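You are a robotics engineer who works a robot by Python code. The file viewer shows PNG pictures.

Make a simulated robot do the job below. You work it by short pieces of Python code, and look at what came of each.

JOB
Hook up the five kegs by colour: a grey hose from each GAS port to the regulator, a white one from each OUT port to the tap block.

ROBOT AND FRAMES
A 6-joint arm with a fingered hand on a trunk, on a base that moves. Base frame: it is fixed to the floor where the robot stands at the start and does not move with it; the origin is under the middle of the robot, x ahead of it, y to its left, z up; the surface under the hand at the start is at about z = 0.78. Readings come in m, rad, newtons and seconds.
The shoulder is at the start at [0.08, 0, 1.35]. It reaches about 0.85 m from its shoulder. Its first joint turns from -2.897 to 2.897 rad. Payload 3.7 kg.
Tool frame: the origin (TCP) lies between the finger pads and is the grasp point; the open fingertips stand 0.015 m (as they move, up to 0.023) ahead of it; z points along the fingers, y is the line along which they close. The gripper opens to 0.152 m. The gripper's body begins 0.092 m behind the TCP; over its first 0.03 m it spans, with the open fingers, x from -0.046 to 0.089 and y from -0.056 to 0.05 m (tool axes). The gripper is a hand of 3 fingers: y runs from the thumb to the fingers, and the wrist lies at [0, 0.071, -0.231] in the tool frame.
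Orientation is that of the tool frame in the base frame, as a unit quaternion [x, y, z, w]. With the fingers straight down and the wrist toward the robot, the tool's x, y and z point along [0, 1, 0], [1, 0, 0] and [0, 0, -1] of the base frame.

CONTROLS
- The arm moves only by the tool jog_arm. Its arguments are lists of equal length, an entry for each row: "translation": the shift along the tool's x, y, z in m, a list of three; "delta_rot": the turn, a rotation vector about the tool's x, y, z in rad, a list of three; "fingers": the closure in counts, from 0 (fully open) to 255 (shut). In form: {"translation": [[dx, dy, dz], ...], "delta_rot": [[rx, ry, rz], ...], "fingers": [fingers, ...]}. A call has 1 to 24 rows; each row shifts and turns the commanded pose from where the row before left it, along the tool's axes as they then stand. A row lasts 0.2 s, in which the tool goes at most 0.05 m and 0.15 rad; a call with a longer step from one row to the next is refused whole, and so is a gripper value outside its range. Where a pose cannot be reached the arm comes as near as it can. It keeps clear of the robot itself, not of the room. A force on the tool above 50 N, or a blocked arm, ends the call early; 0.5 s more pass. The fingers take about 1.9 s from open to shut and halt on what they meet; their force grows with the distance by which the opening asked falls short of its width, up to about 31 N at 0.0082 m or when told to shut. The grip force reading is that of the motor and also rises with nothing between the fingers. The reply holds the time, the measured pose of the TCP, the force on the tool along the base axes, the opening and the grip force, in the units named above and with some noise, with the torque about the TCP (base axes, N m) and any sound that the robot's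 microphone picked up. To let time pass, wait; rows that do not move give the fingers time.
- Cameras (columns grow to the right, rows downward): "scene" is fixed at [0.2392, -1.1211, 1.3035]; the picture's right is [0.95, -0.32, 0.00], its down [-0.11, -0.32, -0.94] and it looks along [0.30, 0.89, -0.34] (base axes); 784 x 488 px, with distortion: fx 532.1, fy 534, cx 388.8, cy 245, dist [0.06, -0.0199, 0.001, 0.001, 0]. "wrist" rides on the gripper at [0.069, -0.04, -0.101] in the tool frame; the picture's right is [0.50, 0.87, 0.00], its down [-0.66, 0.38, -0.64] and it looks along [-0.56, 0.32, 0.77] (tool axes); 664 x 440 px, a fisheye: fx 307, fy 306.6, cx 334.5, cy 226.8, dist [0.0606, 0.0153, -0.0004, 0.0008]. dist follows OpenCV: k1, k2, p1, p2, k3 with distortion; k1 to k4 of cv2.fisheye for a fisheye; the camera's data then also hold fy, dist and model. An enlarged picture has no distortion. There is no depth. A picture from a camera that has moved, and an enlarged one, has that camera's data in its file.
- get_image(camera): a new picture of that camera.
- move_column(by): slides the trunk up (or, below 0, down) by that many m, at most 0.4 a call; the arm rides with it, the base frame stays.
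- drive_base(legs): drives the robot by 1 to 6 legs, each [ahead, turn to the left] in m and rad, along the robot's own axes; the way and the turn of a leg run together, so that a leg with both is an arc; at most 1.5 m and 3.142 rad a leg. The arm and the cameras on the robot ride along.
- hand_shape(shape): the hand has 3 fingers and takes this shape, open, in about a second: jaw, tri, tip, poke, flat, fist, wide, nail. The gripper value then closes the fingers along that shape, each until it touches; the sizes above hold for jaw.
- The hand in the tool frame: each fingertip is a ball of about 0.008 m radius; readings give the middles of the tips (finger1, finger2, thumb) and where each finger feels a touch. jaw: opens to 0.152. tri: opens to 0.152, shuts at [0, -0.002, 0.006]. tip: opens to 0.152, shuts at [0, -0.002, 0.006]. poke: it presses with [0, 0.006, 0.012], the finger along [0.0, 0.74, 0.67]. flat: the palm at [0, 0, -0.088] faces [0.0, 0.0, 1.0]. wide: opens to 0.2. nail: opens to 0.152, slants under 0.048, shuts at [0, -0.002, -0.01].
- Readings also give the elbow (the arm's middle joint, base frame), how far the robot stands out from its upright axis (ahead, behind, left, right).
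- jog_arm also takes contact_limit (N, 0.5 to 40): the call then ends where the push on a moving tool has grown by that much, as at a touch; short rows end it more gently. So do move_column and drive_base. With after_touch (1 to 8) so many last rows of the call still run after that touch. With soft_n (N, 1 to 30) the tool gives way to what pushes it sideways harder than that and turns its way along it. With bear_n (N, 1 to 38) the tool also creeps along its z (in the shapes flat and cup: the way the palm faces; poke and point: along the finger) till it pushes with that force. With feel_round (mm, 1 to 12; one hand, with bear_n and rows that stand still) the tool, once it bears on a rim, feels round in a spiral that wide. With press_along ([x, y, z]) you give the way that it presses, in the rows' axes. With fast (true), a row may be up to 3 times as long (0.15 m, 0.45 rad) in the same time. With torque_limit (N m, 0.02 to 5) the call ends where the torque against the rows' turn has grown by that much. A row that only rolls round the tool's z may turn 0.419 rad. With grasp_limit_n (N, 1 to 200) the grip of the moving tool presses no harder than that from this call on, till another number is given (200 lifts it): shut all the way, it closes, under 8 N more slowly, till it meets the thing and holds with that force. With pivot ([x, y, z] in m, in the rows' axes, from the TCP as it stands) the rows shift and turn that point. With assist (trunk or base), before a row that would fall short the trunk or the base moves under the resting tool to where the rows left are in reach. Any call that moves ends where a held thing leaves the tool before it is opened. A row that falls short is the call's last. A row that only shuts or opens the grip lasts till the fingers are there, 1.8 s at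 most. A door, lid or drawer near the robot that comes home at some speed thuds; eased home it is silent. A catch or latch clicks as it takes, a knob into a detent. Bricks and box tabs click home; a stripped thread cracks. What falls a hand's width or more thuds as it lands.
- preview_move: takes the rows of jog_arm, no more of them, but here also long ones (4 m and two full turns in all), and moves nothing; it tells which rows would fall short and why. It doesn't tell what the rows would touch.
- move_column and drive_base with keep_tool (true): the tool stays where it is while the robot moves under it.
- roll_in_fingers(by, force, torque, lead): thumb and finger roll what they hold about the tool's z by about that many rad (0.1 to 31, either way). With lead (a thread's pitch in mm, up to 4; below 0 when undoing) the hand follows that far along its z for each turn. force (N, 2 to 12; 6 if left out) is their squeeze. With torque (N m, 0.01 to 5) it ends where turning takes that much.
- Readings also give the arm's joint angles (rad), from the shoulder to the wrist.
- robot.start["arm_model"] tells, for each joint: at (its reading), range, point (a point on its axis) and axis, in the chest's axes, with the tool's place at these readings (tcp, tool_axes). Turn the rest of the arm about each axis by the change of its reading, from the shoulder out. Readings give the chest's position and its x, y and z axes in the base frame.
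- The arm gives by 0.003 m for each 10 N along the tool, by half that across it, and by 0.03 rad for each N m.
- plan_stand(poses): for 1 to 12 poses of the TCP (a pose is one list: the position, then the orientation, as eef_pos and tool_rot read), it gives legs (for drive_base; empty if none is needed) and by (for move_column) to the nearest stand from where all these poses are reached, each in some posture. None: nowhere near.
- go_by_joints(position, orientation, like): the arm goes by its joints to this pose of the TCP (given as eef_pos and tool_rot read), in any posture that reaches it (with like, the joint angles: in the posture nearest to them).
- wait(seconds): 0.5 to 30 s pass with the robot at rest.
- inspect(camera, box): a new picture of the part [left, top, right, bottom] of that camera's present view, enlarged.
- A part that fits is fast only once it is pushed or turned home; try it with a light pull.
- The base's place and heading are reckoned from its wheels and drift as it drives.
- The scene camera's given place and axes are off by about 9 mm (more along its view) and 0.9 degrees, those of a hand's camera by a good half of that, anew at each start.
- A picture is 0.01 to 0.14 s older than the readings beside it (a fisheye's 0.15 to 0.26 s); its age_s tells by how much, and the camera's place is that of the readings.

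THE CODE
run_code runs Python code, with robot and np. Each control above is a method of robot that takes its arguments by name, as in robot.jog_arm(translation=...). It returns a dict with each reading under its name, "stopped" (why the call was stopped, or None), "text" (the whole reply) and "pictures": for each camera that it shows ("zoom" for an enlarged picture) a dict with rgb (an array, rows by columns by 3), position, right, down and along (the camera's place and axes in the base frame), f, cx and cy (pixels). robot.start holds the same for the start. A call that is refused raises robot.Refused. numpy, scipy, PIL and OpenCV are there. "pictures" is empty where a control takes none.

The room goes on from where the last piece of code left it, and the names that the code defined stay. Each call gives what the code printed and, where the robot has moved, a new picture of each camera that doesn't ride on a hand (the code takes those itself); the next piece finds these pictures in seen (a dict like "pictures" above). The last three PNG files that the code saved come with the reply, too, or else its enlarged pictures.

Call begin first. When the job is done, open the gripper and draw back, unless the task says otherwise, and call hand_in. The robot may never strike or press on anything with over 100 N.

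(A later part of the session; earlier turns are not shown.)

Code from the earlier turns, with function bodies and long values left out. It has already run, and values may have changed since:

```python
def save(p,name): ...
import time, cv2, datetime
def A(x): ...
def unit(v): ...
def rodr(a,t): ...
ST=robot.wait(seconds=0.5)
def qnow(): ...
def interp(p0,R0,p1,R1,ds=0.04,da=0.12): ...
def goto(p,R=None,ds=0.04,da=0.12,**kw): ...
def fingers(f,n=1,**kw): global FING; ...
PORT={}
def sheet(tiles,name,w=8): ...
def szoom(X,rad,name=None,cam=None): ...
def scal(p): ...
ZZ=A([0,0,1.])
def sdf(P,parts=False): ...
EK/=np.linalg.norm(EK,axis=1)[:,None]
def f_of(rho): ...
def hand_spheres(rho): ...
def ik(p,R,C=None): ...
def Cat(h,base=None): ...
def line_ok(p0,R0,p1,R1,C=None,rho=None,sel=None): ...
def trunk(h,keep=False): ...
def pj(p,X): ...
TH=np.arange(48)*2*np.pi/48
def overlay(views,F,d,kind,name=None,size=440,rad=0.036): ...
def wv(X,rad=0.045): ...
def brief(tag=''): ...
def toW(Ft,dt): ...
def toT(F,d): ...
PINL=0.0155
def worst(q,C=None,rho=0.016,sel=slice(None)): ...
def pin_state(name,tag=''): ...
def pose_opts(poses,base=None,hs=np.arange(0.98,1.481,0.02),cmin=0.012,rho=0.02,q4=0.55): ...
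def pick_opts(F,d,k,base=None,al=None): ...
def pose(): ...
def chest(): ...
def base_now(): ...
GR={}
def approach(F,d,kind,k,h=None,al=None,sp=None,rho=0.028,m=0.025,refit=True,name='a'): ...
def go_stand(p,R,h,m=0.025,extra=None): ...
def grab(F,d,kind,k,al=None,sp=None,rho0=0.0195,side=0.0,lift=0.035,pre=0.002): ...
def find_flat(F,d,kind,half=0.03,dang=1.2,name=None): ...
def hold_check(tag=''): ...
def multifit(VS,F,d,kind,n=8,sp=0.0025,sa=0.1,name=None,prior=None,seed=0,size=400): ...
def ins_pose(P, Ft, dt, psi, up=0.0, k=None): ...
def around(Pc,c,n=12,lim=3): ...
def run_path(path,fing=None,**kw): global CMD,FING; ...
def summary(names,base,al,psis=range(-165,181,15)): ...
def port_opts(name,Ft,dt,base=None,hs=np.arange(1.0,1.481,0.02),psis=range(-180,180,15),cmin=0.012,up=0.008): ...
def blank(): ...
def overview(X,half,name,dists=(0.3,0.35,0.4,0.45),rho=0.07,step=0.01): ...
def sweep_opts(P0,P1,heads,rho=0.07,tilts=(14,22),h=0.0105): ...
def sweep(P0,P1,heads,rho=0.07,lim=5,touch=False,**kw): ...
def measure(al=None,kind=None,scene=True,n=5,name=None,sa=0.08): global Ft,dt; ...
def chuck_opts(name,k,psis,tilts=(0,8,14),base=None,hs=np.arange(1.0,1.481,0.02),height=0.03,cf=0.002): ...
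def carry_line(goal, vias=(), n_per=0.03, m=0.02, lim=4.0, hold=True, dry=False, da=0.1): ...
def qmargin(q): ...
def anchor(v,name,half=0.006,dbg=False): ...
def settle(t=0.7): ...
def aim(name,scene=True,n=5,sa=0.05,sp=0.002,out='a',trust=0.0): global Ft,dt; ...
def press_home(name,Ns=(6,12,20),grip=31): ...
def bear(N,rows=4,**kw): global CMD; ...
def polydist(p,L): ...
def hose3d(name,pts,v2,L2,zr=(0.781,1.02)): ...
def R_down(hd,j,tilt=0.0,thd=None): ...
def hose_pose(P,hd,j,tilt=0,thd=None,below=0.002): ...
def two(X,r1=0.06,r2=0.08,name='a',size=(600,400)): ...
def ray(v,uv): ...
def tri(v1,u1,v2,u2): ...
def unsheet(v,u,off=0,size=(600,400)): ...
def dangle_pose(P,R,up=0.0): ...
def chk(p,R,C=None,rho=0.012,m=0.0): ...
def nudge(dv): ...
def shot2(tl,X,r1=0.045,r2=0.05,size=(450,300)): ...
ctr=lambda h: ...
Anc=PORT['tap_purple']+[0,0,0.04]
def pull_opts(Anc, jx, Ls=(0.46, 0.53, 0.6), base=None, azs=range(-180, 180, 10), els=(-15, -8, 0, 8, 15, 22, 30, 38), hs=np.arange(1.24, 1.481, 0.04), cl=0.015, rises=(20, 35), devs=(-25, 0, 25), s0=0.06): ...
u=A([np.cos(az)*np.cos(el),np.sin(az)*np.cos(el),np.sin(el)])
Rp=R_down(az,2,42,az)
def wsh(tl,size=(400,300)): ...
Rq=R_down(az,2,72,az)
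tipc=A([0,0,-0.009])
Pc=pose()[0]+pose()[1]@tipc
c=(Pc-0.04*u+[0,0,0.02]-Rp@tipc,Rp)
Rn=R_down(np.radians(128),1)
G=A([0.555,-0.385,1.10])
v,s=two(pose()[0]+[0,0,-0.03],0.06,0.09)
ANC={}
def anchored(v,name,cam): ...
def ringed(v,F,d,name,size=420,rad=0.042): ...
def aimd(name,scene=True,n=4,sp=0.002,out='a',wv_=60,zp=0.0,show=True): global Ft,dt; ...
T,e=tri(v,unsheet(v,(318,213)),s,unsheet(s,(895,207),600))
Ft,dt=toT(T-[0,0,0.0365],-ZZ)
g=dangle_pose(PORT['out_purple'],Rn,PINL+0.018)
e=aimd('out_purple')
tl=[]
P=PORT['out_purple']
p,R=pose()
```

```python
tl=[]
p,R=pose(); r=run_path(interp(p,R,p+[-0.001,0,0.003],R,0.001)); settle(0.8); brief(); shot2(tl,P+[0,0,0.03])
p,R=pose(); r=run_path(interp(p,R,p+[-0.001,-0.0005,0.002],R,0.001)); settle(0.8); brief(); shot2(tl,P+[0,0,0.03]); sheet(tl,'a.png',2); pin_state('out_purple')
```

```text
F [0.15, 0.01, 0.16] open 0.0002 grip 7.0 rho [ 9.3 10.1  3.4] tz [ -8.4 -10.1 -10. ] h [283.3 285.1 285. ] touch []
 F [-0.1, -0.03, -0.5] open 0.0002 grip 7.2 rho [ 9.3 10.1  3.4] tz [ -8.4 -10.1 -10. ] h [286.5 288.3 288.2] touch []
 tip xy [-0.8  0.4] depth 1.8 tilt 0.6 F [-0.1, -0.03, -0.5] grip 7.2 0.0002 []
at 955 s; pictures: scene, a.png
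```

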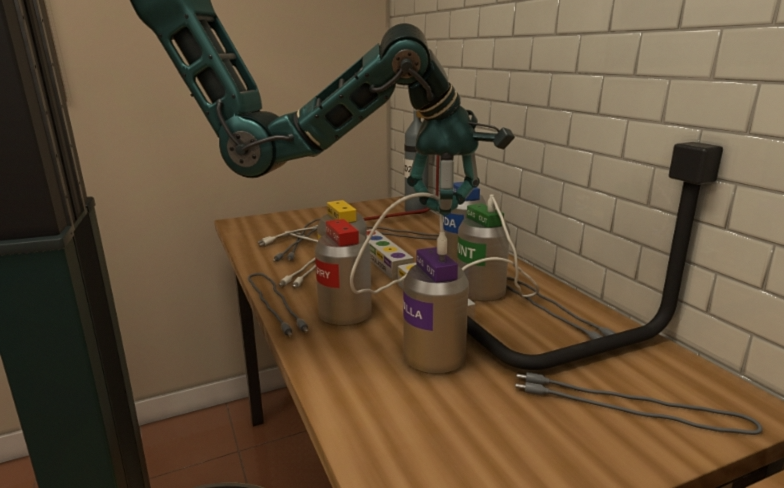

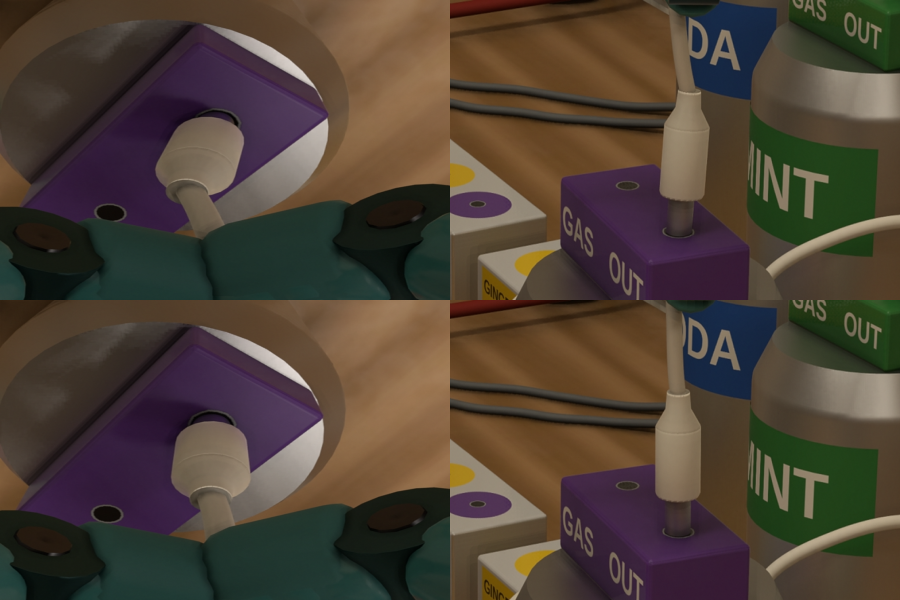

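```python
tl=[]
p,R=pose(); r=run_path(interp(p,R,p+[-0.0005,0,-0.003],R,0.001)); settle(0.5); brief()
p,R=pose(); r=run_path(interp(p,R,p+[0,0,-0.006],R,0.002),fing=f_of(0.029),grasp_limit_n=5); settle(1.0); brief()
two(P+[0,0,0.035],0.05,0.07);
```

```text
F [-0.15, -0.13, 0.53] open 0.0002 grip 7.4 rho [ 9.3 10.1  3.4] tz [ -8.4 -10.1 -10. ] h [284.7 286.5 286.4] touch []
 F [0.35, -0.04, -0.12] open 0.0413 grip 0.1 rho [28.4 29.4 29.1] tz [-10.6  -9.9 -10.4] h [281.1 280.5 281. ] touch []
at 959 s; pictures: scene, a.png
```

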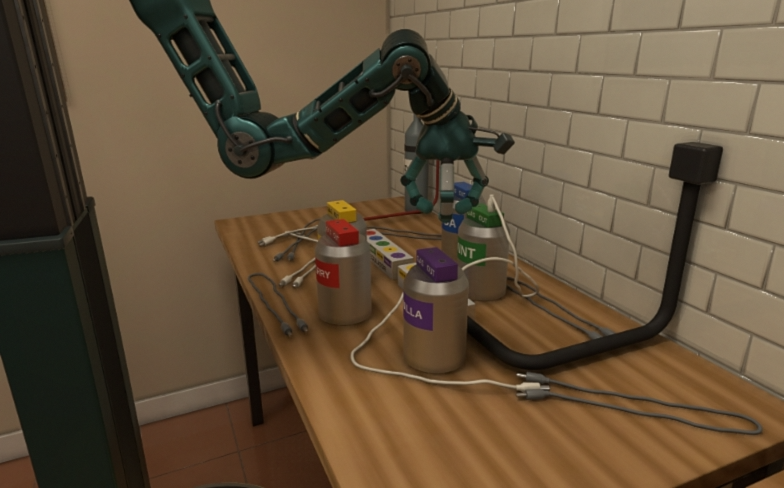

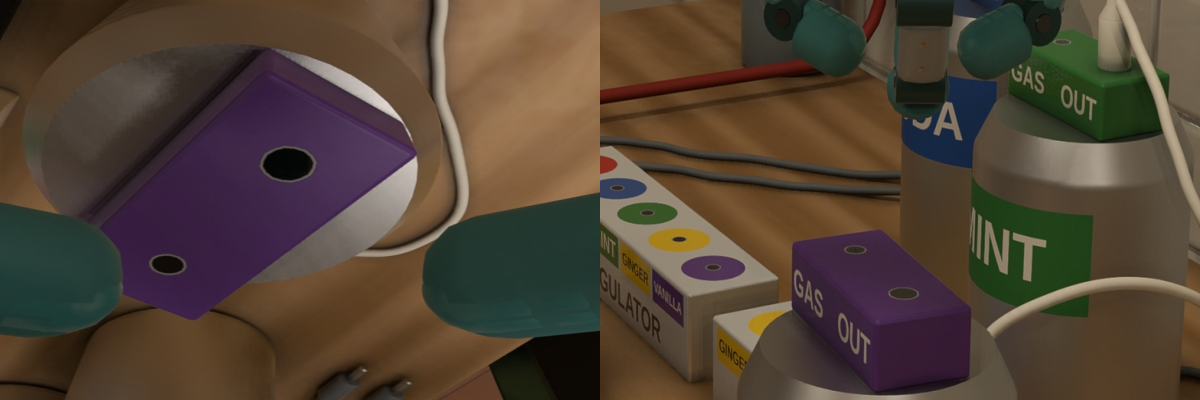

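```python
p,R=pose(); goto(p+[0,0,0.04]); b=overview([0.62,-0.49],0.14,'a'); print(base_now())
```

```text
[ 0.1095 -0.1966 -0.0181]
at 969 s; pictures: scene, a.png
```

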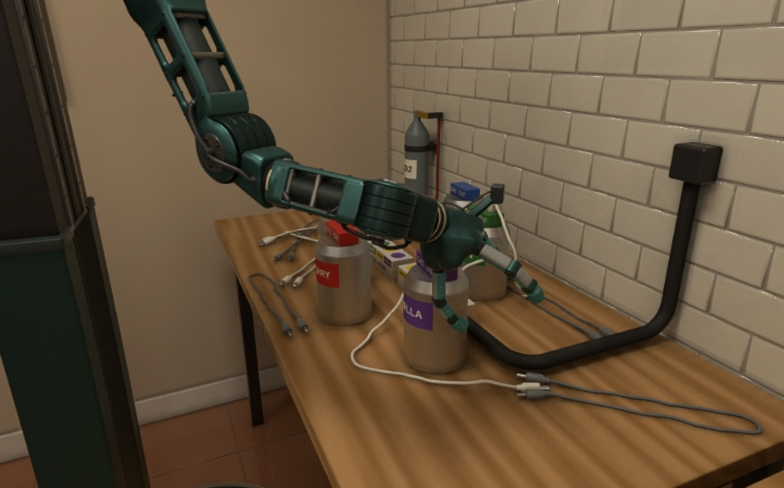

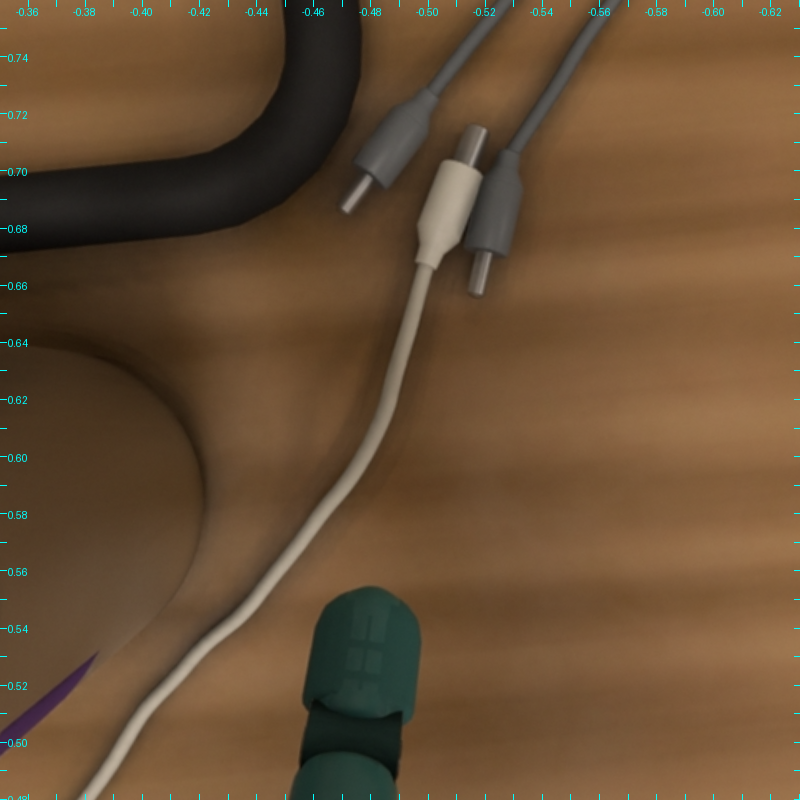

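```python
b=base_now()
for base in ((0.11,-0.197,-0.018),(0.19,-0.197,-0.018)):
    print(base)
    for Fxy in ((0.60,-0.54),(0.56,-0.58)):
      for k in range(3):
        print('  ',Fxy,k,[a for a in range(-120,100,15) if pick_opts(A([*Fxy,0.788]),A([np.cos(np.radians(a)),np.sin(np.radians(a)),0]),k,base)])
    summary(['out_purple','gas_purple'],base,44)
blank()
```

```text
(0.11, -0.197, -0.018)
   (0.6, -0.54) 0 [-45, -30, -15]
   (0.6, -0.54) 1 [-15, 0, 15, 30, 45, 60, 75]
   (0.6, -0.54) 2 [-45, -30, -15, 0, 15, 30, 45]
   (0.56, -0.58) 0 [-90, -75, -60, -45, -30, -15]
   (0.56, -0.58) 1 [-30, -15, 0, 15, 30, 45, 60]
   (0.56, -0.58) 2 [-60, -30, -15, 0, 15, 30]
   out_purple 44 -165 -150 -135 -120 -105 -90 120 135 150 165 180 | -165 45 60 75 90 105 120 135 150 165 180 | -90 -75 -60 -45 0 15 30 45
   gas_purple 44 -165 -150 -135 -120 -105 -90 120 135 150 | -165 45 60 75 90 120 165 180 | -75 -60 -45 0 15 30
(0.19, -0.197, -0.018)
   (0.6, -0.54) 0 [-45, -30, -15, 0]
   (0.6, -0.54) 1 [-15, 0, 15, 30, 45, 60, 90]
   (0.6, -0.54) 2 [-30, -15, 0, 15, 30]
   (0.56, -0.58) 0 [-90, -75, -60, -45, -30, -15]
   (0.56, -0.58) 1 [-30, -15, 0, 15, 30, 45, 60, 90]
   (0.56, -0.58) 2 [-60, -45, -30, -15, 0, 15, 30]
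   out_purple 44 -150 -135 -120 -105 120 | 30 45 60 75 165 180 | 
   gas_purple 44 -135 -120 -105 -90 | 45 60 75 180 |
at 969 s; pictures: a.png
```

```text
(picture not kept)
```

```python
sweep((0.592,-0.447),(0.505,-0.535),np.radians([0,30,60,90,120]))
b=overview([0.60,-0.51],0.12,'a')
```

```text
Traceback (most recent call last):
  File "code161", line 1, in <module>
    sweep((0.592,-0.447),(0.505,-0.535),np.radians([0,30,60,90,120]))
    ~~~~~^^^^^^^^^^^^^^^^^^^^^^^^^^^^^^^^^^^^^^^^^^^^^^^^^^^^^^^^^^^^
  File "code91", line 22, in sweep
    o=sweep_opts(P0,P1,heads,rho,**kw); assert o,'no sweep pose'; sc,h,ps,j,hd,tl_=o[0]; print('sweep',round(sc,2),h,j,hd,tl_)
                                               ^
AssertionError: no sweep pose
at 969 s; pictures: none, as the robot has not moved
```

```python
for P0,P1 in (((0.612,-0.463),(0.52,-0.535)),((0.625,-0.468),(0.53,-0.54))):
    o=sweep_opts(P0,P1,np.radians(np.arange(-180,180,20)),0.07); print(P0,[(round(x[0],2),x[1],x[3],x[4],x[5]) for x in o[:8]])
blank()
```

```text
(0.612, -0.463) [(np.float64(0.39), 1.38, 1, 120, 14), (np.float64(0.38), 1.36, 1, 120, 14), (np.float64(0.37), 1.34, 1, 120, 14), (np.float64(0.37), 1.4, 1, 120, 14), (np.float64(0.36), 1.32, 1, 120, 14), (np.float64(0.35), 1.3, 1, 120, 14), (np.float64(0.34), 1.28, 1, 120, 14), (np.float64(0.34), 1.4, 2, 20, 14)]
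(0.625, -0.468) [(np.float64(0.4), 1.36, 1, 120, 14), (np.float64(0.39), 1.38, 1, 120, 14), (np.float64(0.39), 1.34, 1, 120, 14), (np.float64(0.38), 1.32, 1, 120, 14), (np.float64(0.37), 1.38, 1, 140, 22), (np.float64(0.36), 1.36, 1, 140, 22), (np.float64(0.36), 1.3, 1, 120, 14), (np.float64(0.36), 1.34, 1, 160, 22)]
at 969 s; pictures: a.png
```

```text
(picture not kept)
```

```python
sweep((0.612,-0.463),(0.52,-0.535),np.radians([120]))
p,R=pose(); goto(p+[0,0,0.06]); b=overview([0.60,-0.51],0.12,'a')
```

```text
sweep 0.39 1.38 1 120 14
in F [-0.5, 0.4, 1.0] open 0.1195 grip 0.0 rho [69.9 69.6 69.5] tz [5.2 6.2 6.2] h [36.8 11.1 36.2] touch []
swept F [0.1, -0.4, 0.1] open 0.1195 grip 0.0 rho [69.9 69.6 69.5] tz [5.2 6.2 6.2] h [36.8 11.1 36.2] touch []
at 987 s; pictures: scene, a.png
```

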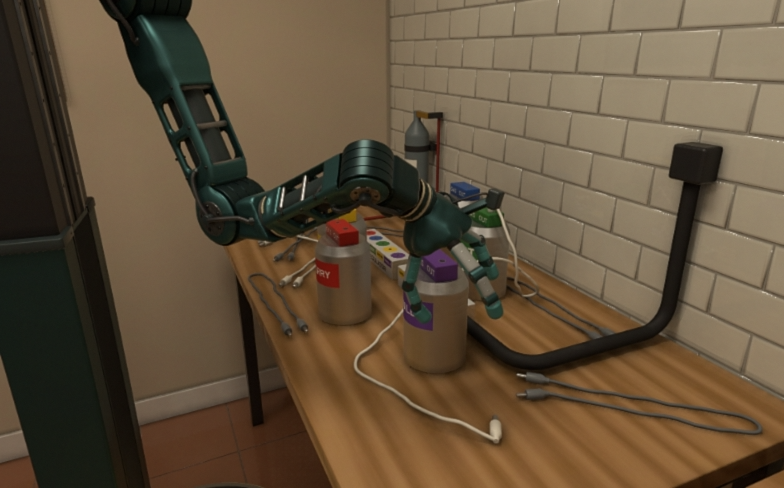

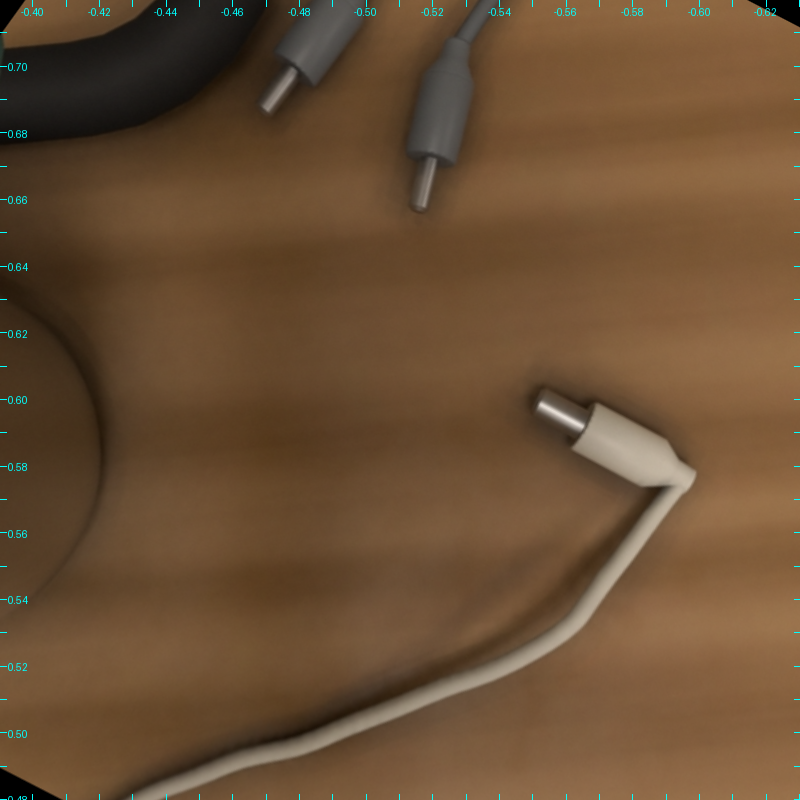

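```python
def sweepn(pts,heads=np.radians(np.arange(-180,180,20)),rho=0.07,lim=5,h=0.0105,tilts=(14,22),dry=False,keep=0.5):
    pts=[A([p[0],p[1],0.78+h]) for p in pts]; out=[]; H=hand_spheres(rho); h0=chest()[0][2]
    idx=sorted(set([0,len(pts)//2,len(pts)-1]))
    for hd in heads:
        e=A([np.cos(hd),np.sin(hd),0])
        for j in range(3):
            for tl_ in tilts:
                R=rodr(np.cross(ZZ,e),np.radians(tl_))@R_down(hd,j); off=R@(EK[j]*rho+[0,0,0.006])
                ps=[(pts[0]+[0,0,0.05]-off,R)]+[(pts[i]-off,R) for i in idx]+[(pts[-1]+[0,0,0.05]-off,R)]
                sel=np.ones(len(H),bool); sel[7*j:7*j+3]=False
                if min((sdf(p+H[sel,:3]@R.T)-H[sel,3]).min() for p,_ in ps)<0.008: continue
                for b in pose_opts(ps,rho=rho): out.append((b[0]-abs(b[1]-h0)*keep-tl_*0.002,b[1],R,off,j,round(np.degrees(hd)),tl_))
    out.sort(key=lambda o:-o[0]); assert out,'no sweep pose'; sc,hh,R,off,j,hd,tl_=out[0]; print('sweep',round(sc,2),hh,j,hd,tl_)
    if dry: return out
    fingers(f_of(rho)); go_stand(pts[0]+[0,0,0.05]-off,R,hh); goto(pts[0]-off+[0,0,0.018],R,ds=0.015)
    r=run_path(interp(*pose(),pts[0]-off,R,0.002),contact_limit=lim); brief('in')
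    if not r['stopped']:
        path=[]; cur=pts[0]
        for P_ in pts[1:]: path+=interp(cur-off,R,P_-off,R,0.005); cur=P_
        run_path(path,contact_limit=lim+2); brief('swept')
    p,R=pose(); goto(p+[0,0,0.05]-unit(pts[-1]-pts[-2])*0.003)
def arc(T,r,a0,a1,n=8): return [A(T[:2])+r*A([np.cos(a),np.sin(a)]) for a in np.radians(np.linspace(a0,a1,n))]
sweepn(arc((0.577,-0.598),0.034,108,0),heads=np.radians(np.arange(20,180,20)))
p,R=pose(); goto(p+[0,0,0.06]); b=overview([0.59,-0.59],0.09,'a')
```

```text
sweep 0.52 1.32 1 100 22
in F [-1.1, 0.0, -0.2] open 0.1195 grip 0.2 rho [69.9 69.6 69.5] tz [5.2 6.2 6.2] h [51.1 11.6 50. ] touch []
swept F [0.2, 0.3, 0.0] open 0.1195 grip 0.1 rho [69.9 70.  69.5] tz [5.2 6.3 6.2] h [50.1 10.3 49. ] touch []
at 1001 s; pictures: scene, a.png
```

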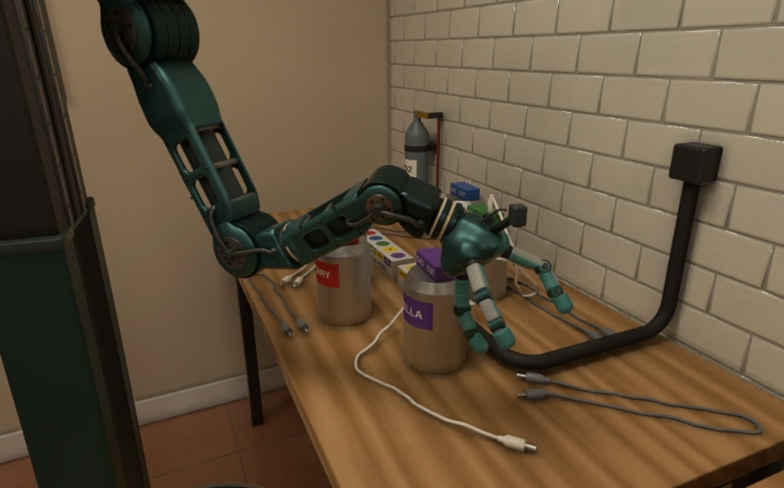

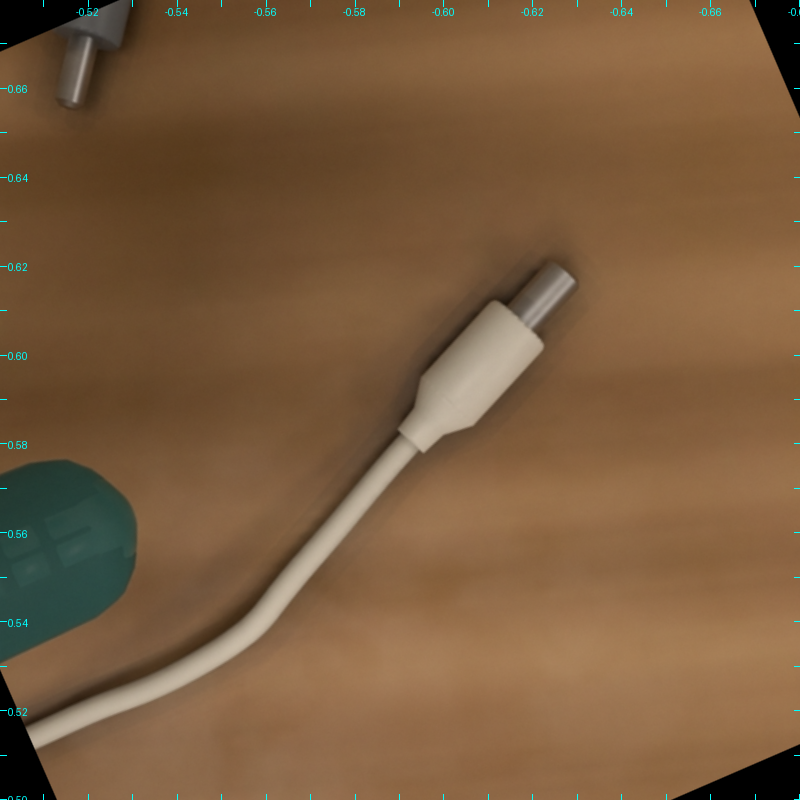

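```python
F,d=find_flat(A([0.607,-0.617,0.788]),unit(A([0.74,-0.67,0])),'w',0.015,0.4)
print([ (k,max(pick_opts(F,d,k),default=None)) for k in range(3)])
F,d=approach(F,d,'w',0,name=None)
ok=grab(F,d,'w',0); print(ok)
if ok:
    fingers(255,1,grasp_limit_n=8); measure(44,name='a')
```

```text
found 0.76 [ 0.6075 -0.6166  0.788 ] [ 0.7462 -0.6657  0.    ] [(176, 194, 194)]
[(0, (0.6, 1.32, 0.35, 0.062)), (1, (0.394, 1.32, 0.42, 0.016)), (2, None)]
trunk 1.32 [(0.6, 1.32, 0.35, 0.062)]
plug [ 0.6074 -0.6166  0.788 ] [ 0.747  -0.6648  0.    ] [(139, 141, 196)] moved [-0.0001  0.      0.    ]
STOP: stopped in row 18: the force on the tool changed by as much as was asked; the commanded po
down F [0.4, -0.9, 1.2] open 0.0226 grip 0.1 rho [20.3 19.1 20.2] tz [ -9.3 -11.  -10.1] h [27.1 10.2  8.9] touch [None, [-40, 18, -8], None]
   off along 2.2 lat 0.8 z -1.8
shut F [-0.34, -0.7, 4.16] open 0.0133 grip 4.6 rho [ 7.5 16.1 15.8] tz [-12.9 -10.4 -10.1] h [24.2 12.3 12.3] touch [[1, 3, -5], [-12, 2, -3], [-3, -11, -3]]
lift F [0.19, 0.14, -0.34] open 0.0127 grip 3.6 rho [ 9.8 15.8 16.9] tz [-12.   -9.1  -8.5] h [57.7 44.8 43.5] touch [None, [-12, 2, -3], [-4, -10, -3]]
True
  fit 196 tip [17.7 10.7 21.5] [0.6464 0.4005 0.6494] [(88, 113, 189), (114, 130, 218)] [[1.6, 0.5]]
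  fit 196 tip [17.8 10.6 21.4] [0.6466 0.3998 0.6497] [(90, 113, 190), (112, 126, 218)] [[1.7, 0.6]]
alpha 49.5 side 1.4  sp 27.0  axis offset from pinch (u,v,z) mm [-2.9 -0.7  3.4]
at 1021 s; pictures: scene, a.png
```

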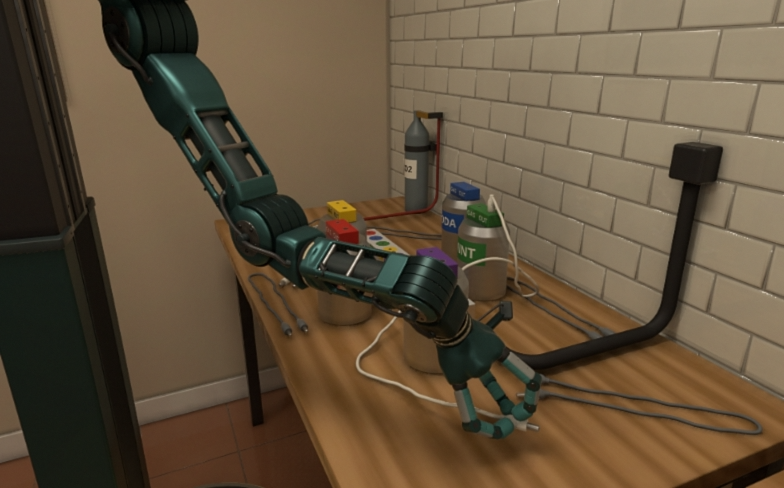

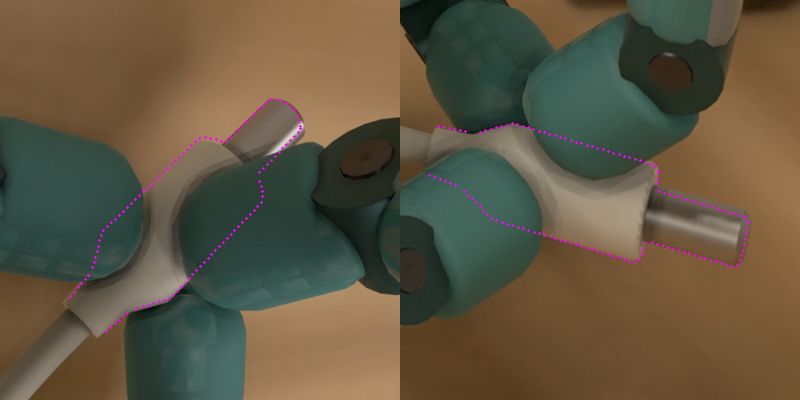

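```python
brief(); o=port_opts('out_purple',Ft,dt); print(sorted(o,reverse=True))
for ps in (-150,-135,-120,180,165,150,135,120): print(ps,[x[:4] for x in sorted(chuck_opts('out_purple',0,[ps]),reverse=True)])
print(qnow()); blank()
```

```text
F [-0.16, 0.01, -0.18] open 0.0128 grip 3.4 rho [ 9.8 16.7 16.9] tz [-12.  -10.6  -8.5] h [57.7 45.4 43.5] touch [None, [-12, 0, -2], [-4, -11, -3]]
[(0.6, -105, 1.44, 0.31, 0.073, 0.005), (0.6, -120, 1.48, 0.38, 0.071, 0.003), (0.584, 135, 1.34, 0.28, 0.053, -0.002), (0.552, -135, 1.48, 0.25, 0.07, 0.001), (0.435, -150, 1.22, 0.14, 0.071, 0.003), (0.425, 150, 1.32, 0.13, 0.065, 0.002), (0.414, -165, 1.32, 0.11, 0.073, 0.005), (0.408, -90, 1.4, 0.11, 0.075, 0.006), (0.337, 165, 1.32, 0.04, 0.071, 0.004), (0.333, -180, 1.32, 0.03, 0.074, 0.005)]
-150 []
-135 []
-120 [(0.55, -120, 0, 1.48), (0.47, -120, 8, 1.48), (0.42, -120, 14, 1.48)]
180 [(0.6, 180, 0, 1.48), (0.52, 180, 8, 1.48), (0.46, 180, 14, 1.48)]
165 [(0.59, 165, 0, 1.48), (0.52, 165, 8, 1.48), (0.46, 165, 14, 1.48)]
150 [(0.48, 150, 8, 1.48), (0.47, 150, 0, 1.48), (0.46, 150, 14, 1.48)]
135 [(0.34, 135, 0, 1.48), (0.33, 135, 14, 1.48), (0.33, 135, 8, 1.48)]
120 []
[ 0.916  0.569  1.035  0.637 -1.504  0.623]
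at 1021 s; pictures: a.png
```

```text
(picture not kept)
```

```python
fingers(255,3,grasp_limit_n=8); brief()
PSI=np.radians(-120); g=ins_pose(PORT['out_purple'],Ft,dt,PSI,PINL+0.02); print(ik(*g,Cat(1.47)))
trunk(1.47); hold_check()
carry_line(g,vias=[(0.57,-0.52,1.04)],lim=None); brief(); aim('out_purple')
```

```text
F [0.06, -0.29, -0.17] open 0.0128 grip 3.6 rho [ 9.8 16.7 16.9] tz [-12.  -10.6  -8.5] h [57.7 45.4 43.5] touch [None, [-12, 1, -2], [-4, -11, -4]]
[ 0.9418  0.3174  1.3453  1.3058 -1.3894  2.4414]
carry: clearance 0.025 margin 0.33 (0, 1) 18
 F [0.1, 0.0, -0.4] open 0.0119 grip 5.2 rho [ 9.1 16.7 18.2] tz [-11.3 -10.6  -8.7] h [245.5 258.  258.4] touch [[2, 4, -6], [-12, 0, -2], [-5, -13, -2]]
  anchors [[-1.23, -1.13, 0.8], None]
  fit 121 tip [ 582.  -397.9  997. ] [-0.0312 -0.0904 -0.9954] [(92, 105, 192), (35, 65, 187)] [[0.1, -1.7]]
  fit 121 tip [ 582.  -397.9  997. ] [-0.0303 -0.0946 -0.9951] [(88, 108, 192), (39, 64, 188)] [[0.2, -1.8]]
alpha 54.9 side 0.4  sp 25.8  axis offset from pinch (u,v,z) mm [ 0.2 -0.5 -0.2]
aim tip xy [ 0.4 -7.2] depth -22.3 tilt 5.5 F [0.02, -0.1, -0.24] grip 5.8 0.0119 []
at 1030 s; pictures: scene, a.png
```

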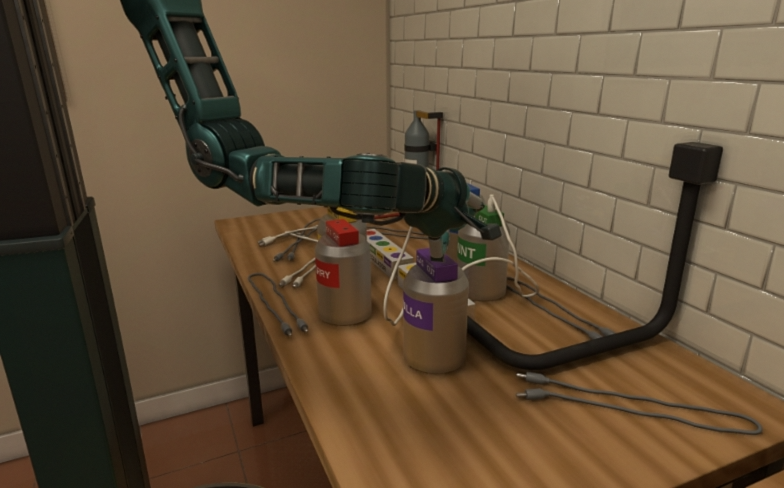

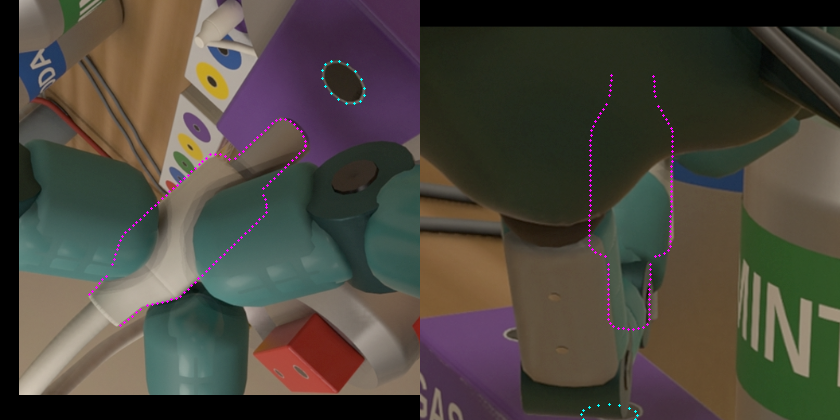

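```python
aim('out_purple',scene=False,out='b')
g=ins_pose(PORT['out_purple'],Ft,dt,PSI,PINL+0.007); print(line_ok(*pose(),*g,rho=0.016)); goto(*g,ds=0.006,da=0.05,contact_limit=3)
aim('out_purple',scene=False,trust=0.5); brief()
```

```text
anchors [[-1.36, -1.16, 0.8]]
  fit 104 tip [ 581.9 -399.6  997.4] [-0.0299 -0.205  -0.9783] [(104, 112, 195)] []
  fit 104 tip [ 581.9 -399.5  997.3] [-0.0294 -0.2047 -0.9784] [(104, 114, 195)] []
alpha 60.5 side -3.2  sp 25.5  axis offset from pinch (u,v,z) mm [-1.1  1.1  2. ]
aim tip xy [ 0.4 -8.9] depth -22.6 tilt 12.0 F [-0.23, -0.03, -0.62] grip 5.6 0.0119 []
(np.float64(0.0037), np.float64(0.386))
  anchors [[-0.69, -2.23, 0.52]]
  fit 86 tip [ 580.6 -390.8  982.4] [-0.0052 -0.0087 -0.9999] [(86, 102, 196)] []
  fit 83 tip [ 580.6 -390.7  982.4] [-0.0052 -0.0071 -1.    ] [(83, 101, 195)] []
alpha 60.8 side -2.9  sp 24.6  axis offset from pinch (u,v,z) mm [-1.5  0.9  2.8]
aim tip xy [-0.9 -0.1] depth -7.7 tilt 0.6 F [-0.21, -0.06, -0.22] grip 5.3 0.0118 []
 F [-0.21, -0.06, -0.22] open 0.0118 grip 5.3 rho [ 9.1 16.7 18.2] tz [-11.3 -10.6  -8.7] h [227.7 243.2 241.8] touch [[2, 3, -5], [-13, 1, -2], [-4, -11, -2]]
at 1033 s; pictures: scene, b.png, a.png
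```

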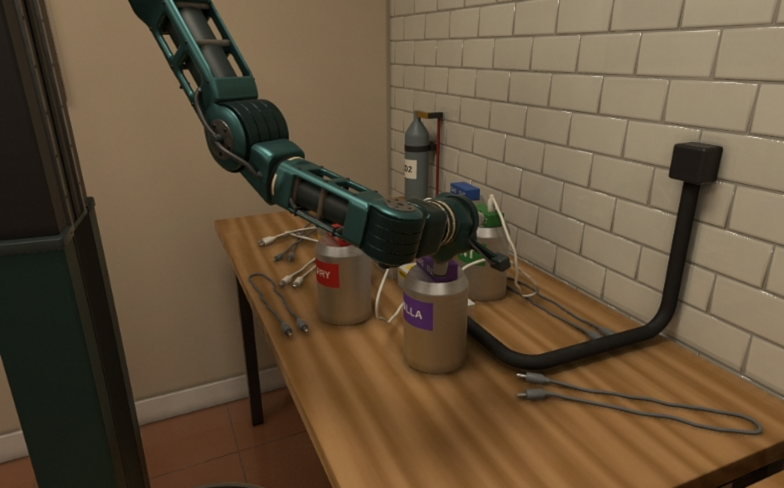

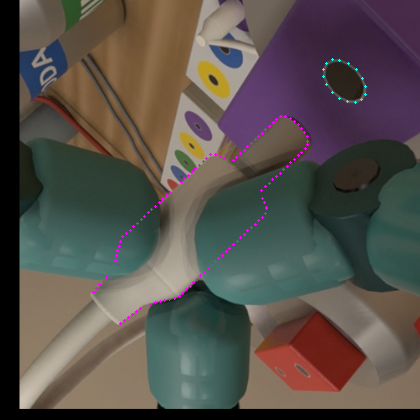

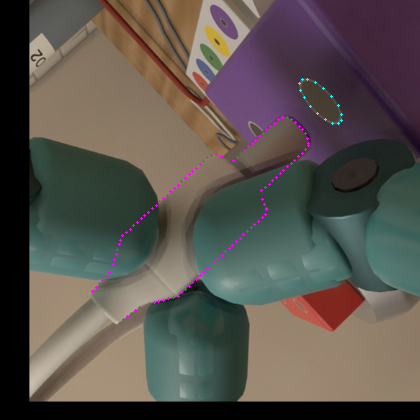

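```python
def virt(al):
    # plug pose in the tool if it pivots about the pinch to the angle al
    k=GR['k']; t=A(ST['fingertips']); pin=np.mean([t[i] for i in range(3) if i!=k],0); s=(Ft-pin)@dt; C=Ft-s*dt
    a=np.radians(al); d=np.cos(a)*A([0,0,1.])+np.sin(a)*EK[k]; return C+s*d,d
def tip_pose(name,R,up): return PORT[name]+up*ZZ-R@(Ft+PINL*dt),R
Fv,dv=virt(47); gv=ins_pose(PORT['out_purple'],Fv,dv,PSI,0.008); print('final clearance',worst(ik(*gv),None,0.016),qmargin(ik(*gv)))
g=tip_pose('out_purple',gv[1],0.005); print(line_ok(*pose(),*g,rho=0.016)); goto(*g,ds=0.004,da=0.04,contact_limit=3)
aim('out_purple',scene=False,trust=0.5); brief()
```

```text
final clearance (1, 9, 0.0027) 0.4088139551808654
(np.float64(0.0041), np.float64(0.401))
  anchors [[-0.45, -1.49, 0.54]]
  fit 102 tip [ 581.8 -391.4  979. ] [-0.0375 -0.2188 -0.975 ] [(102, 119, 195)] []
  fit 102 tip [ 581.8 -391.4  979. ] [-0.0373 -0.2185 -0.9751] [(102, 119, 195)] []
alpha 59.3 side -4.5  sp 25.0  axis offset from pinch (u,v,z) mm [-2.   0.7  3.5]
aim tip xy [ 0.3 -0.7] depth -4.2 tilt 12.8 F [0.04, -0.17, -0.28] grip 5.2 0.0119 []
 F [0.04, -0.17, -0.28] open 0.0119 grip 5.2 rho [ 9.1 16.2 18.2] tz [-11.3  -9.   -8.7] h [227.8 239.  239.7] touch [[4, 2, -5], [-12, 1, -2], [-5, -12, -2]]
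at 1035 s; pictures: scene, a.png
```

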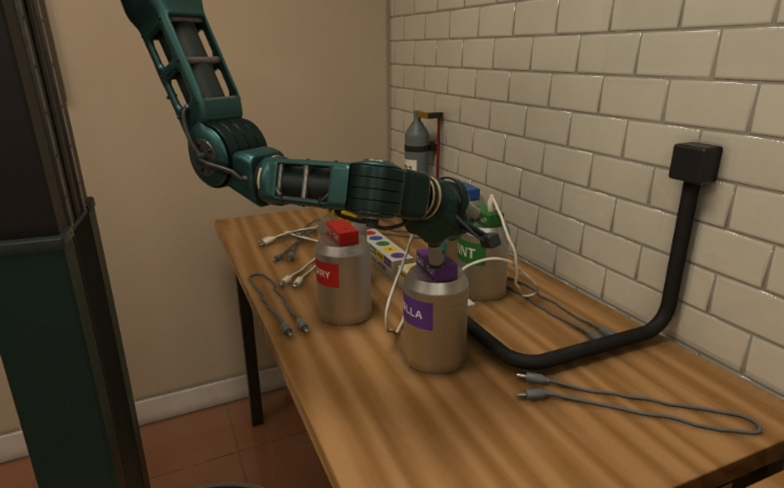

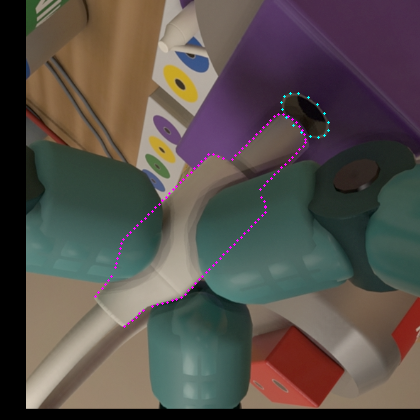

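```python
g=tip_pose('out_purple',gv[1],-0.004); r=run_path(interp(*pose(),*g,0.001),contact_limit=2); settle(0.5); brief(); pin_state('out_purple')
aim('out_purple',scene=False,trust=0.5)
```

```text
STOP: stopped in row 9: the force on the tool changed by as much as was asked; the commanded pos
 F [0.06, 0.0, -0.03] open 0.0126 grip 5.7 rho [ 8.9 16.2 17.8] tz [-12.3  -9.   -8.4] h [221.8 232.1 232. ] touch [[3, 4, -4], [-12, 1, -2], [-5, -12, -2]]
 tip xy [1.1 1.7] depth 2.7 tilt 13.3 F [0.06, 0.0, -0.03] grip 5.7 0.0126 []
  anchors [[-2.32, -1.44, 0.37]]
  fit 100 tip [ 581.  -390.7  972.6] [-0.0591 -0.2605 -0.9637] [(100, 111, 192)] []
  fit 100 tip [ 581.  -390.7  972.6] [-0.0593 -0.2613 -0.9634] [(100, 111, 192)] []
alpha 61.5 side -4.7  sp 24.4  axis offset from pinch (u,v,z) mm [-1.7  1.5  3.3]
aim tip xy [-0.6 -0. ] depth 2.2 tilt 15.5 F [-0.01, 0.19, -0.23] grip 4.9 0.0128 []
at 1039 s; pictures: scene, a.png
```

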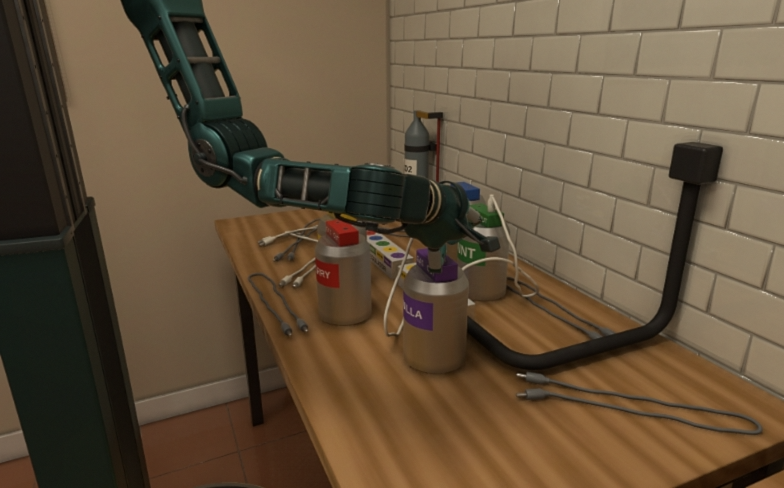

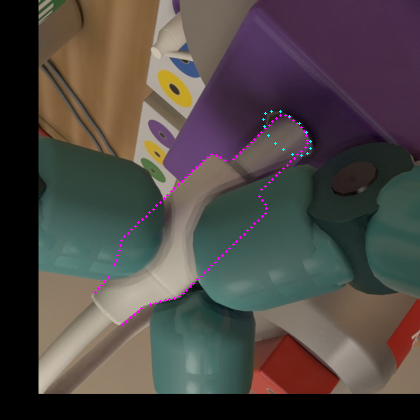

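```python
Fv,dv=virt(47); R=pose()[1]; tgt=PORT['out_purple']+A([0.0005,0.0008,PINL-0.0045])-R@Fv; print(tgt-pose()[0])
r=run_path(interp(*pose(),tgt,R,0.001),contact_limit=4); settle(0.5); brief(); print(tgt-pose()[0])
Ft,dt=Fv,dv; aim('out_purple',scene=False,sa=0.08)
```

```text
[-0.0012 -0.0095 -0.0009]
 F [-0.17, 0.49, 0.31] open 0.0117 grip 3.1 rho [ 8.5 15.6 16.2] tz [-11.6  -9.8  -8.7] h [218.9 229.2 228.9] touch [None, [-11, 2, -4], [-5, -11, -2]]
[0.0002 0.0012 0.0019]
  anchors [None]
  fit 87 tip [ 582.3 -389.6  970.9] [-0.0144 -0.0224 -0.9996] [(87, 94, 191)] []
  fit 87 tip [ 582.3 -390.   971. ] [-0.0148 -0.0342 -0.9993] [(87, 96, 191)] []
alpha 48.4 side -0.0  sp 22.5  axis offset from pinch (u,v,z) mm [-4.3  1.1  4.8]
aim tip xy [0.8 1.1] depth 3.8 tilt 1.5 F [-0.13, 0.67, 0.0] grip 4.0 0.0117 []
at 1043 s; pictures: scene, a.png
```

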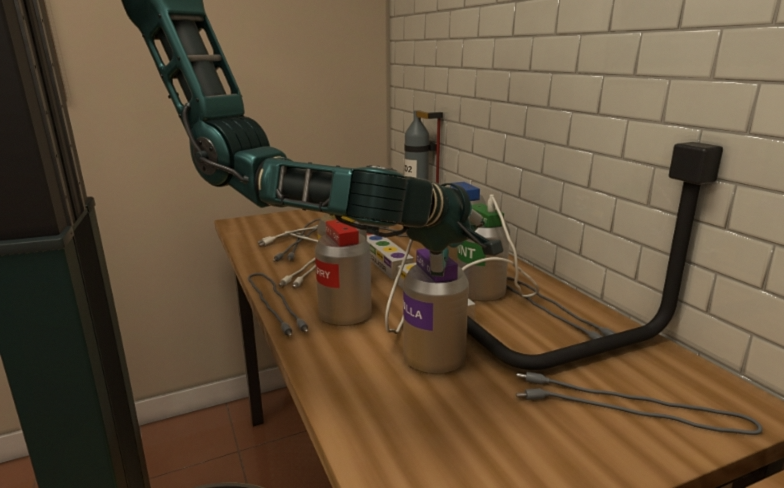

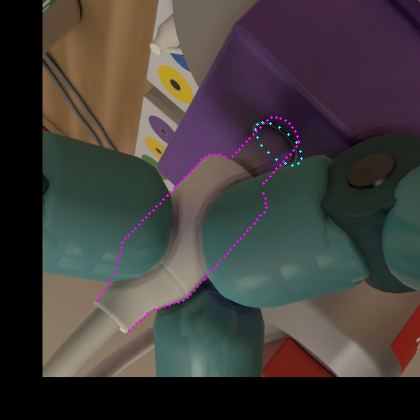

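```python
nudge([0.0002,0.0008,0]); fingers(255,2,grasp_limit_n=9); brief()
for N in (3,5):
    r=bear(N,6); dep=pin_state('out_purple','%dN'%N); brief()
    if dep>0.0075: break
aim('out_purple',scene=False,sa=0.03)
```

```text
F [0.13, 0.48, 1.87] open 0.0123 grip 3.5 rho [ 8.5 15.6 15.6] tz [-11.6  -9.8  -9.6] h [221.3 231.7 231.8] touch [None, [-12, 2, -3], [-5, -10, -1]]
3N tip xy [0.8 2.8] depth 3.3 tilt 1.5 F [-0.2, 0.44, 2.18] grip 8.9 0.0116 []
 F [-0.2, 0.44, 2.18] open 0.0116 grip 8.9 rho [ 6.1 15.6 15.9] tz [-13.5  -9.8 -10. ] h [222.4 229.7 230.1] touch [None, [-12, 2, -3], [-5, -11, -2]]
5N tip xy [0.5 1.1] depth 4.9 tilt 1.5 F [0.19, 0.67, 3.46] grip 9.3 0.0117 []
 F [0.19, 0.67, 3.46] open 0.0117 grip 9.3 rho [ 3.5 15.9 17.4] tz [-14.7 -10.8  -9.3] h [223.5 228.9 228.6] touch [None, [-10, 1, -3], [-6, -12, -2]]
  anchors [None]
  fit 65 tip [ 581.7 -387.6  971.5] [-0.0642  0.3353 -0.9399] [(65, 70, 165)] []
  fit 60 tip [ 582.5 -385.5  970. ] [-0.0303  0.3037 -0.9523] [(60, 70, 167)] []
alpha 31.6 side 13.0  sp 22.1  axis offset from pinch (u,v,z) mm [ 3.  -5.8 -0.3]
aim tip xy [0.2 3.1] depth 3.3 tilt 20.0 F [0.19, 0.49, 4.06] grip 8.6 0.0118 []
at 1047 s; pictures: scene, a.png
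```

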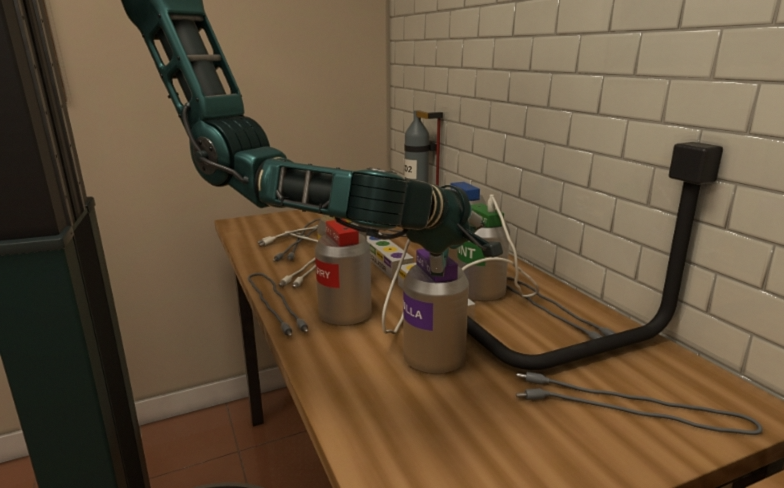

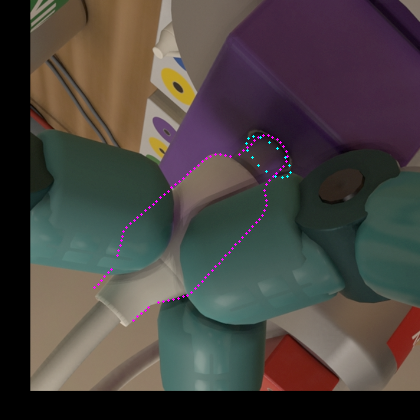

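```python
r=bear(1.5,3); brief(); v=wv(PORT['out_purple']+[0,0,0.018],0.03); save(v,'a.png'); print(v['rgb'].shape, pj(v,(PORT['out_purple']+A([[0,0,0],[0,0,0.0105],[0,0,0.047]]))))
```

```text
F [-0.25, 0.38, 1.6] open 0.0118 grip 4.4 rho [ 8.2 16.3 17.4] tz [-12.4 -10.3  -9.3] h [218.9 229.7 229. ] touch [None, [-12, 1, -2], [-6, -12, -1]]
(664, 664, 3) [[458.8595 198.9107]
 [386.5483 279.2786]
 [103.0544 594.3585]]
at 1048 s; pictures: scene, a.png
```

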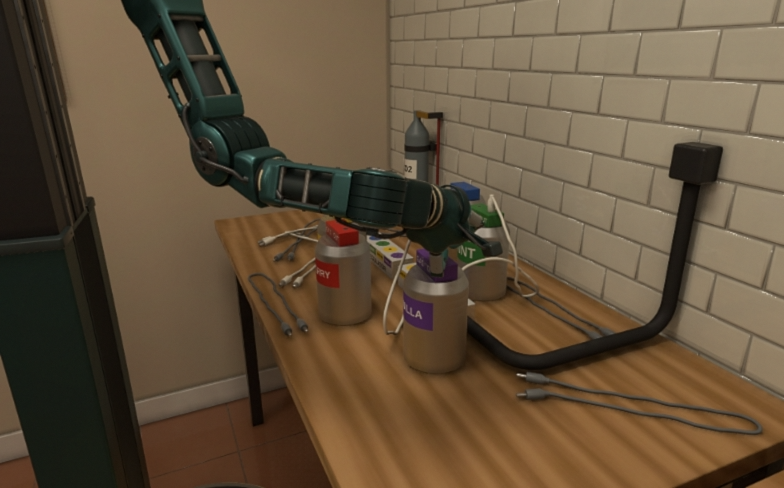

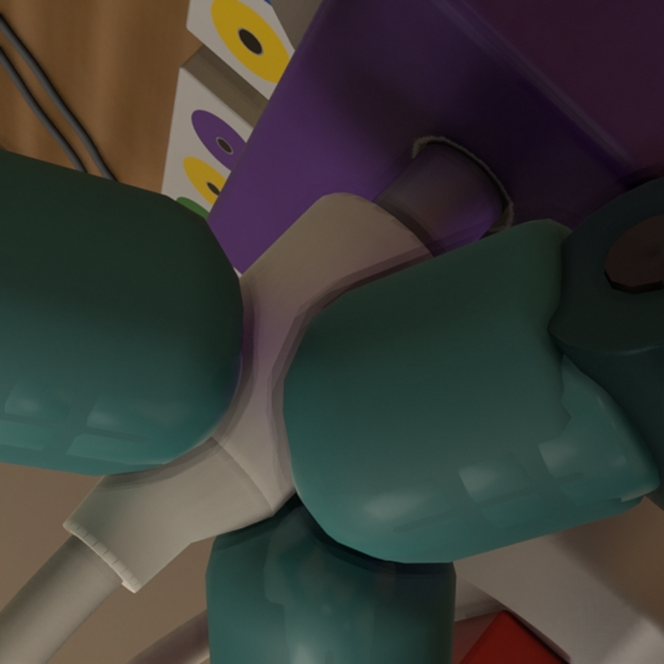

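```python
fingers(255,1,grasp_limit_n=6); Ft,dt=Fv,dv; pin_state('out_purple')
F0,d0=toW(Ft,dt); F2,d2=virt(33); k=GR['k']; t=A(ST['fingertips']); pin=np.mean([t[i] for i in range(3) if i!=k],0); s=(Ft-pin)@dt; Pc=F0-s*d0; print(s,Pc-PORT['out_purple'])
R2=ins_pose(PORT['out_purple'],F2,d2,PSI)[1]; c=(Pc-[0,0,0.0005]-R2@(Ft-s*dt),R2); print(worst(ik(*c),None,0.016),qmargin(ik(*c)),worst(ik(c[0]-[0,0,0.005],R2),None,0.016))
r=around(Pc,c,10,3); settle(0.5); brief(); Ft,dt=F2,d2; pin_state('out_purple')
v=wv(PORT['out_purple']+[0,0,0.018],0.03); save(v,'a.png'); print(pj(v,(PORT['out_purple']+A([[0,0,0],[0,0,0.0105],[0,0,0.047]]))))
```

```text
tip xy [-0.3 -0.3] depth 7.2 tilt 0.2 F [0.01, 0.34, 1.1] grip 3.1 0.0127 []
0.026232834290712596 [-0.0002 -0.0002  0.0345]
(1, 9, 0.0126) 0.4100121238533667 (0, 9, 0.0082)
 F [-0.22, 0.78, 0.48] open 0.0133 grip 2.9 rho [ 9.4 16.3 16.4] tz [-11.6 -10.3 -10.3] h [219.8 228.5 227.9] touch [None, [-12, 3, -3], [-4, -12, -2]]
 tip xy [0.6 1.4] depth 9.3 tilt 0.1 F [-0.22, 0.78, 0.48] grip 2.9 0.0133 []
[[428.8612 195.1547]
 [376.0886 275.3866]
 [153.8378 613.2816]]
at 1052 s; pictures: scene, a.png
```

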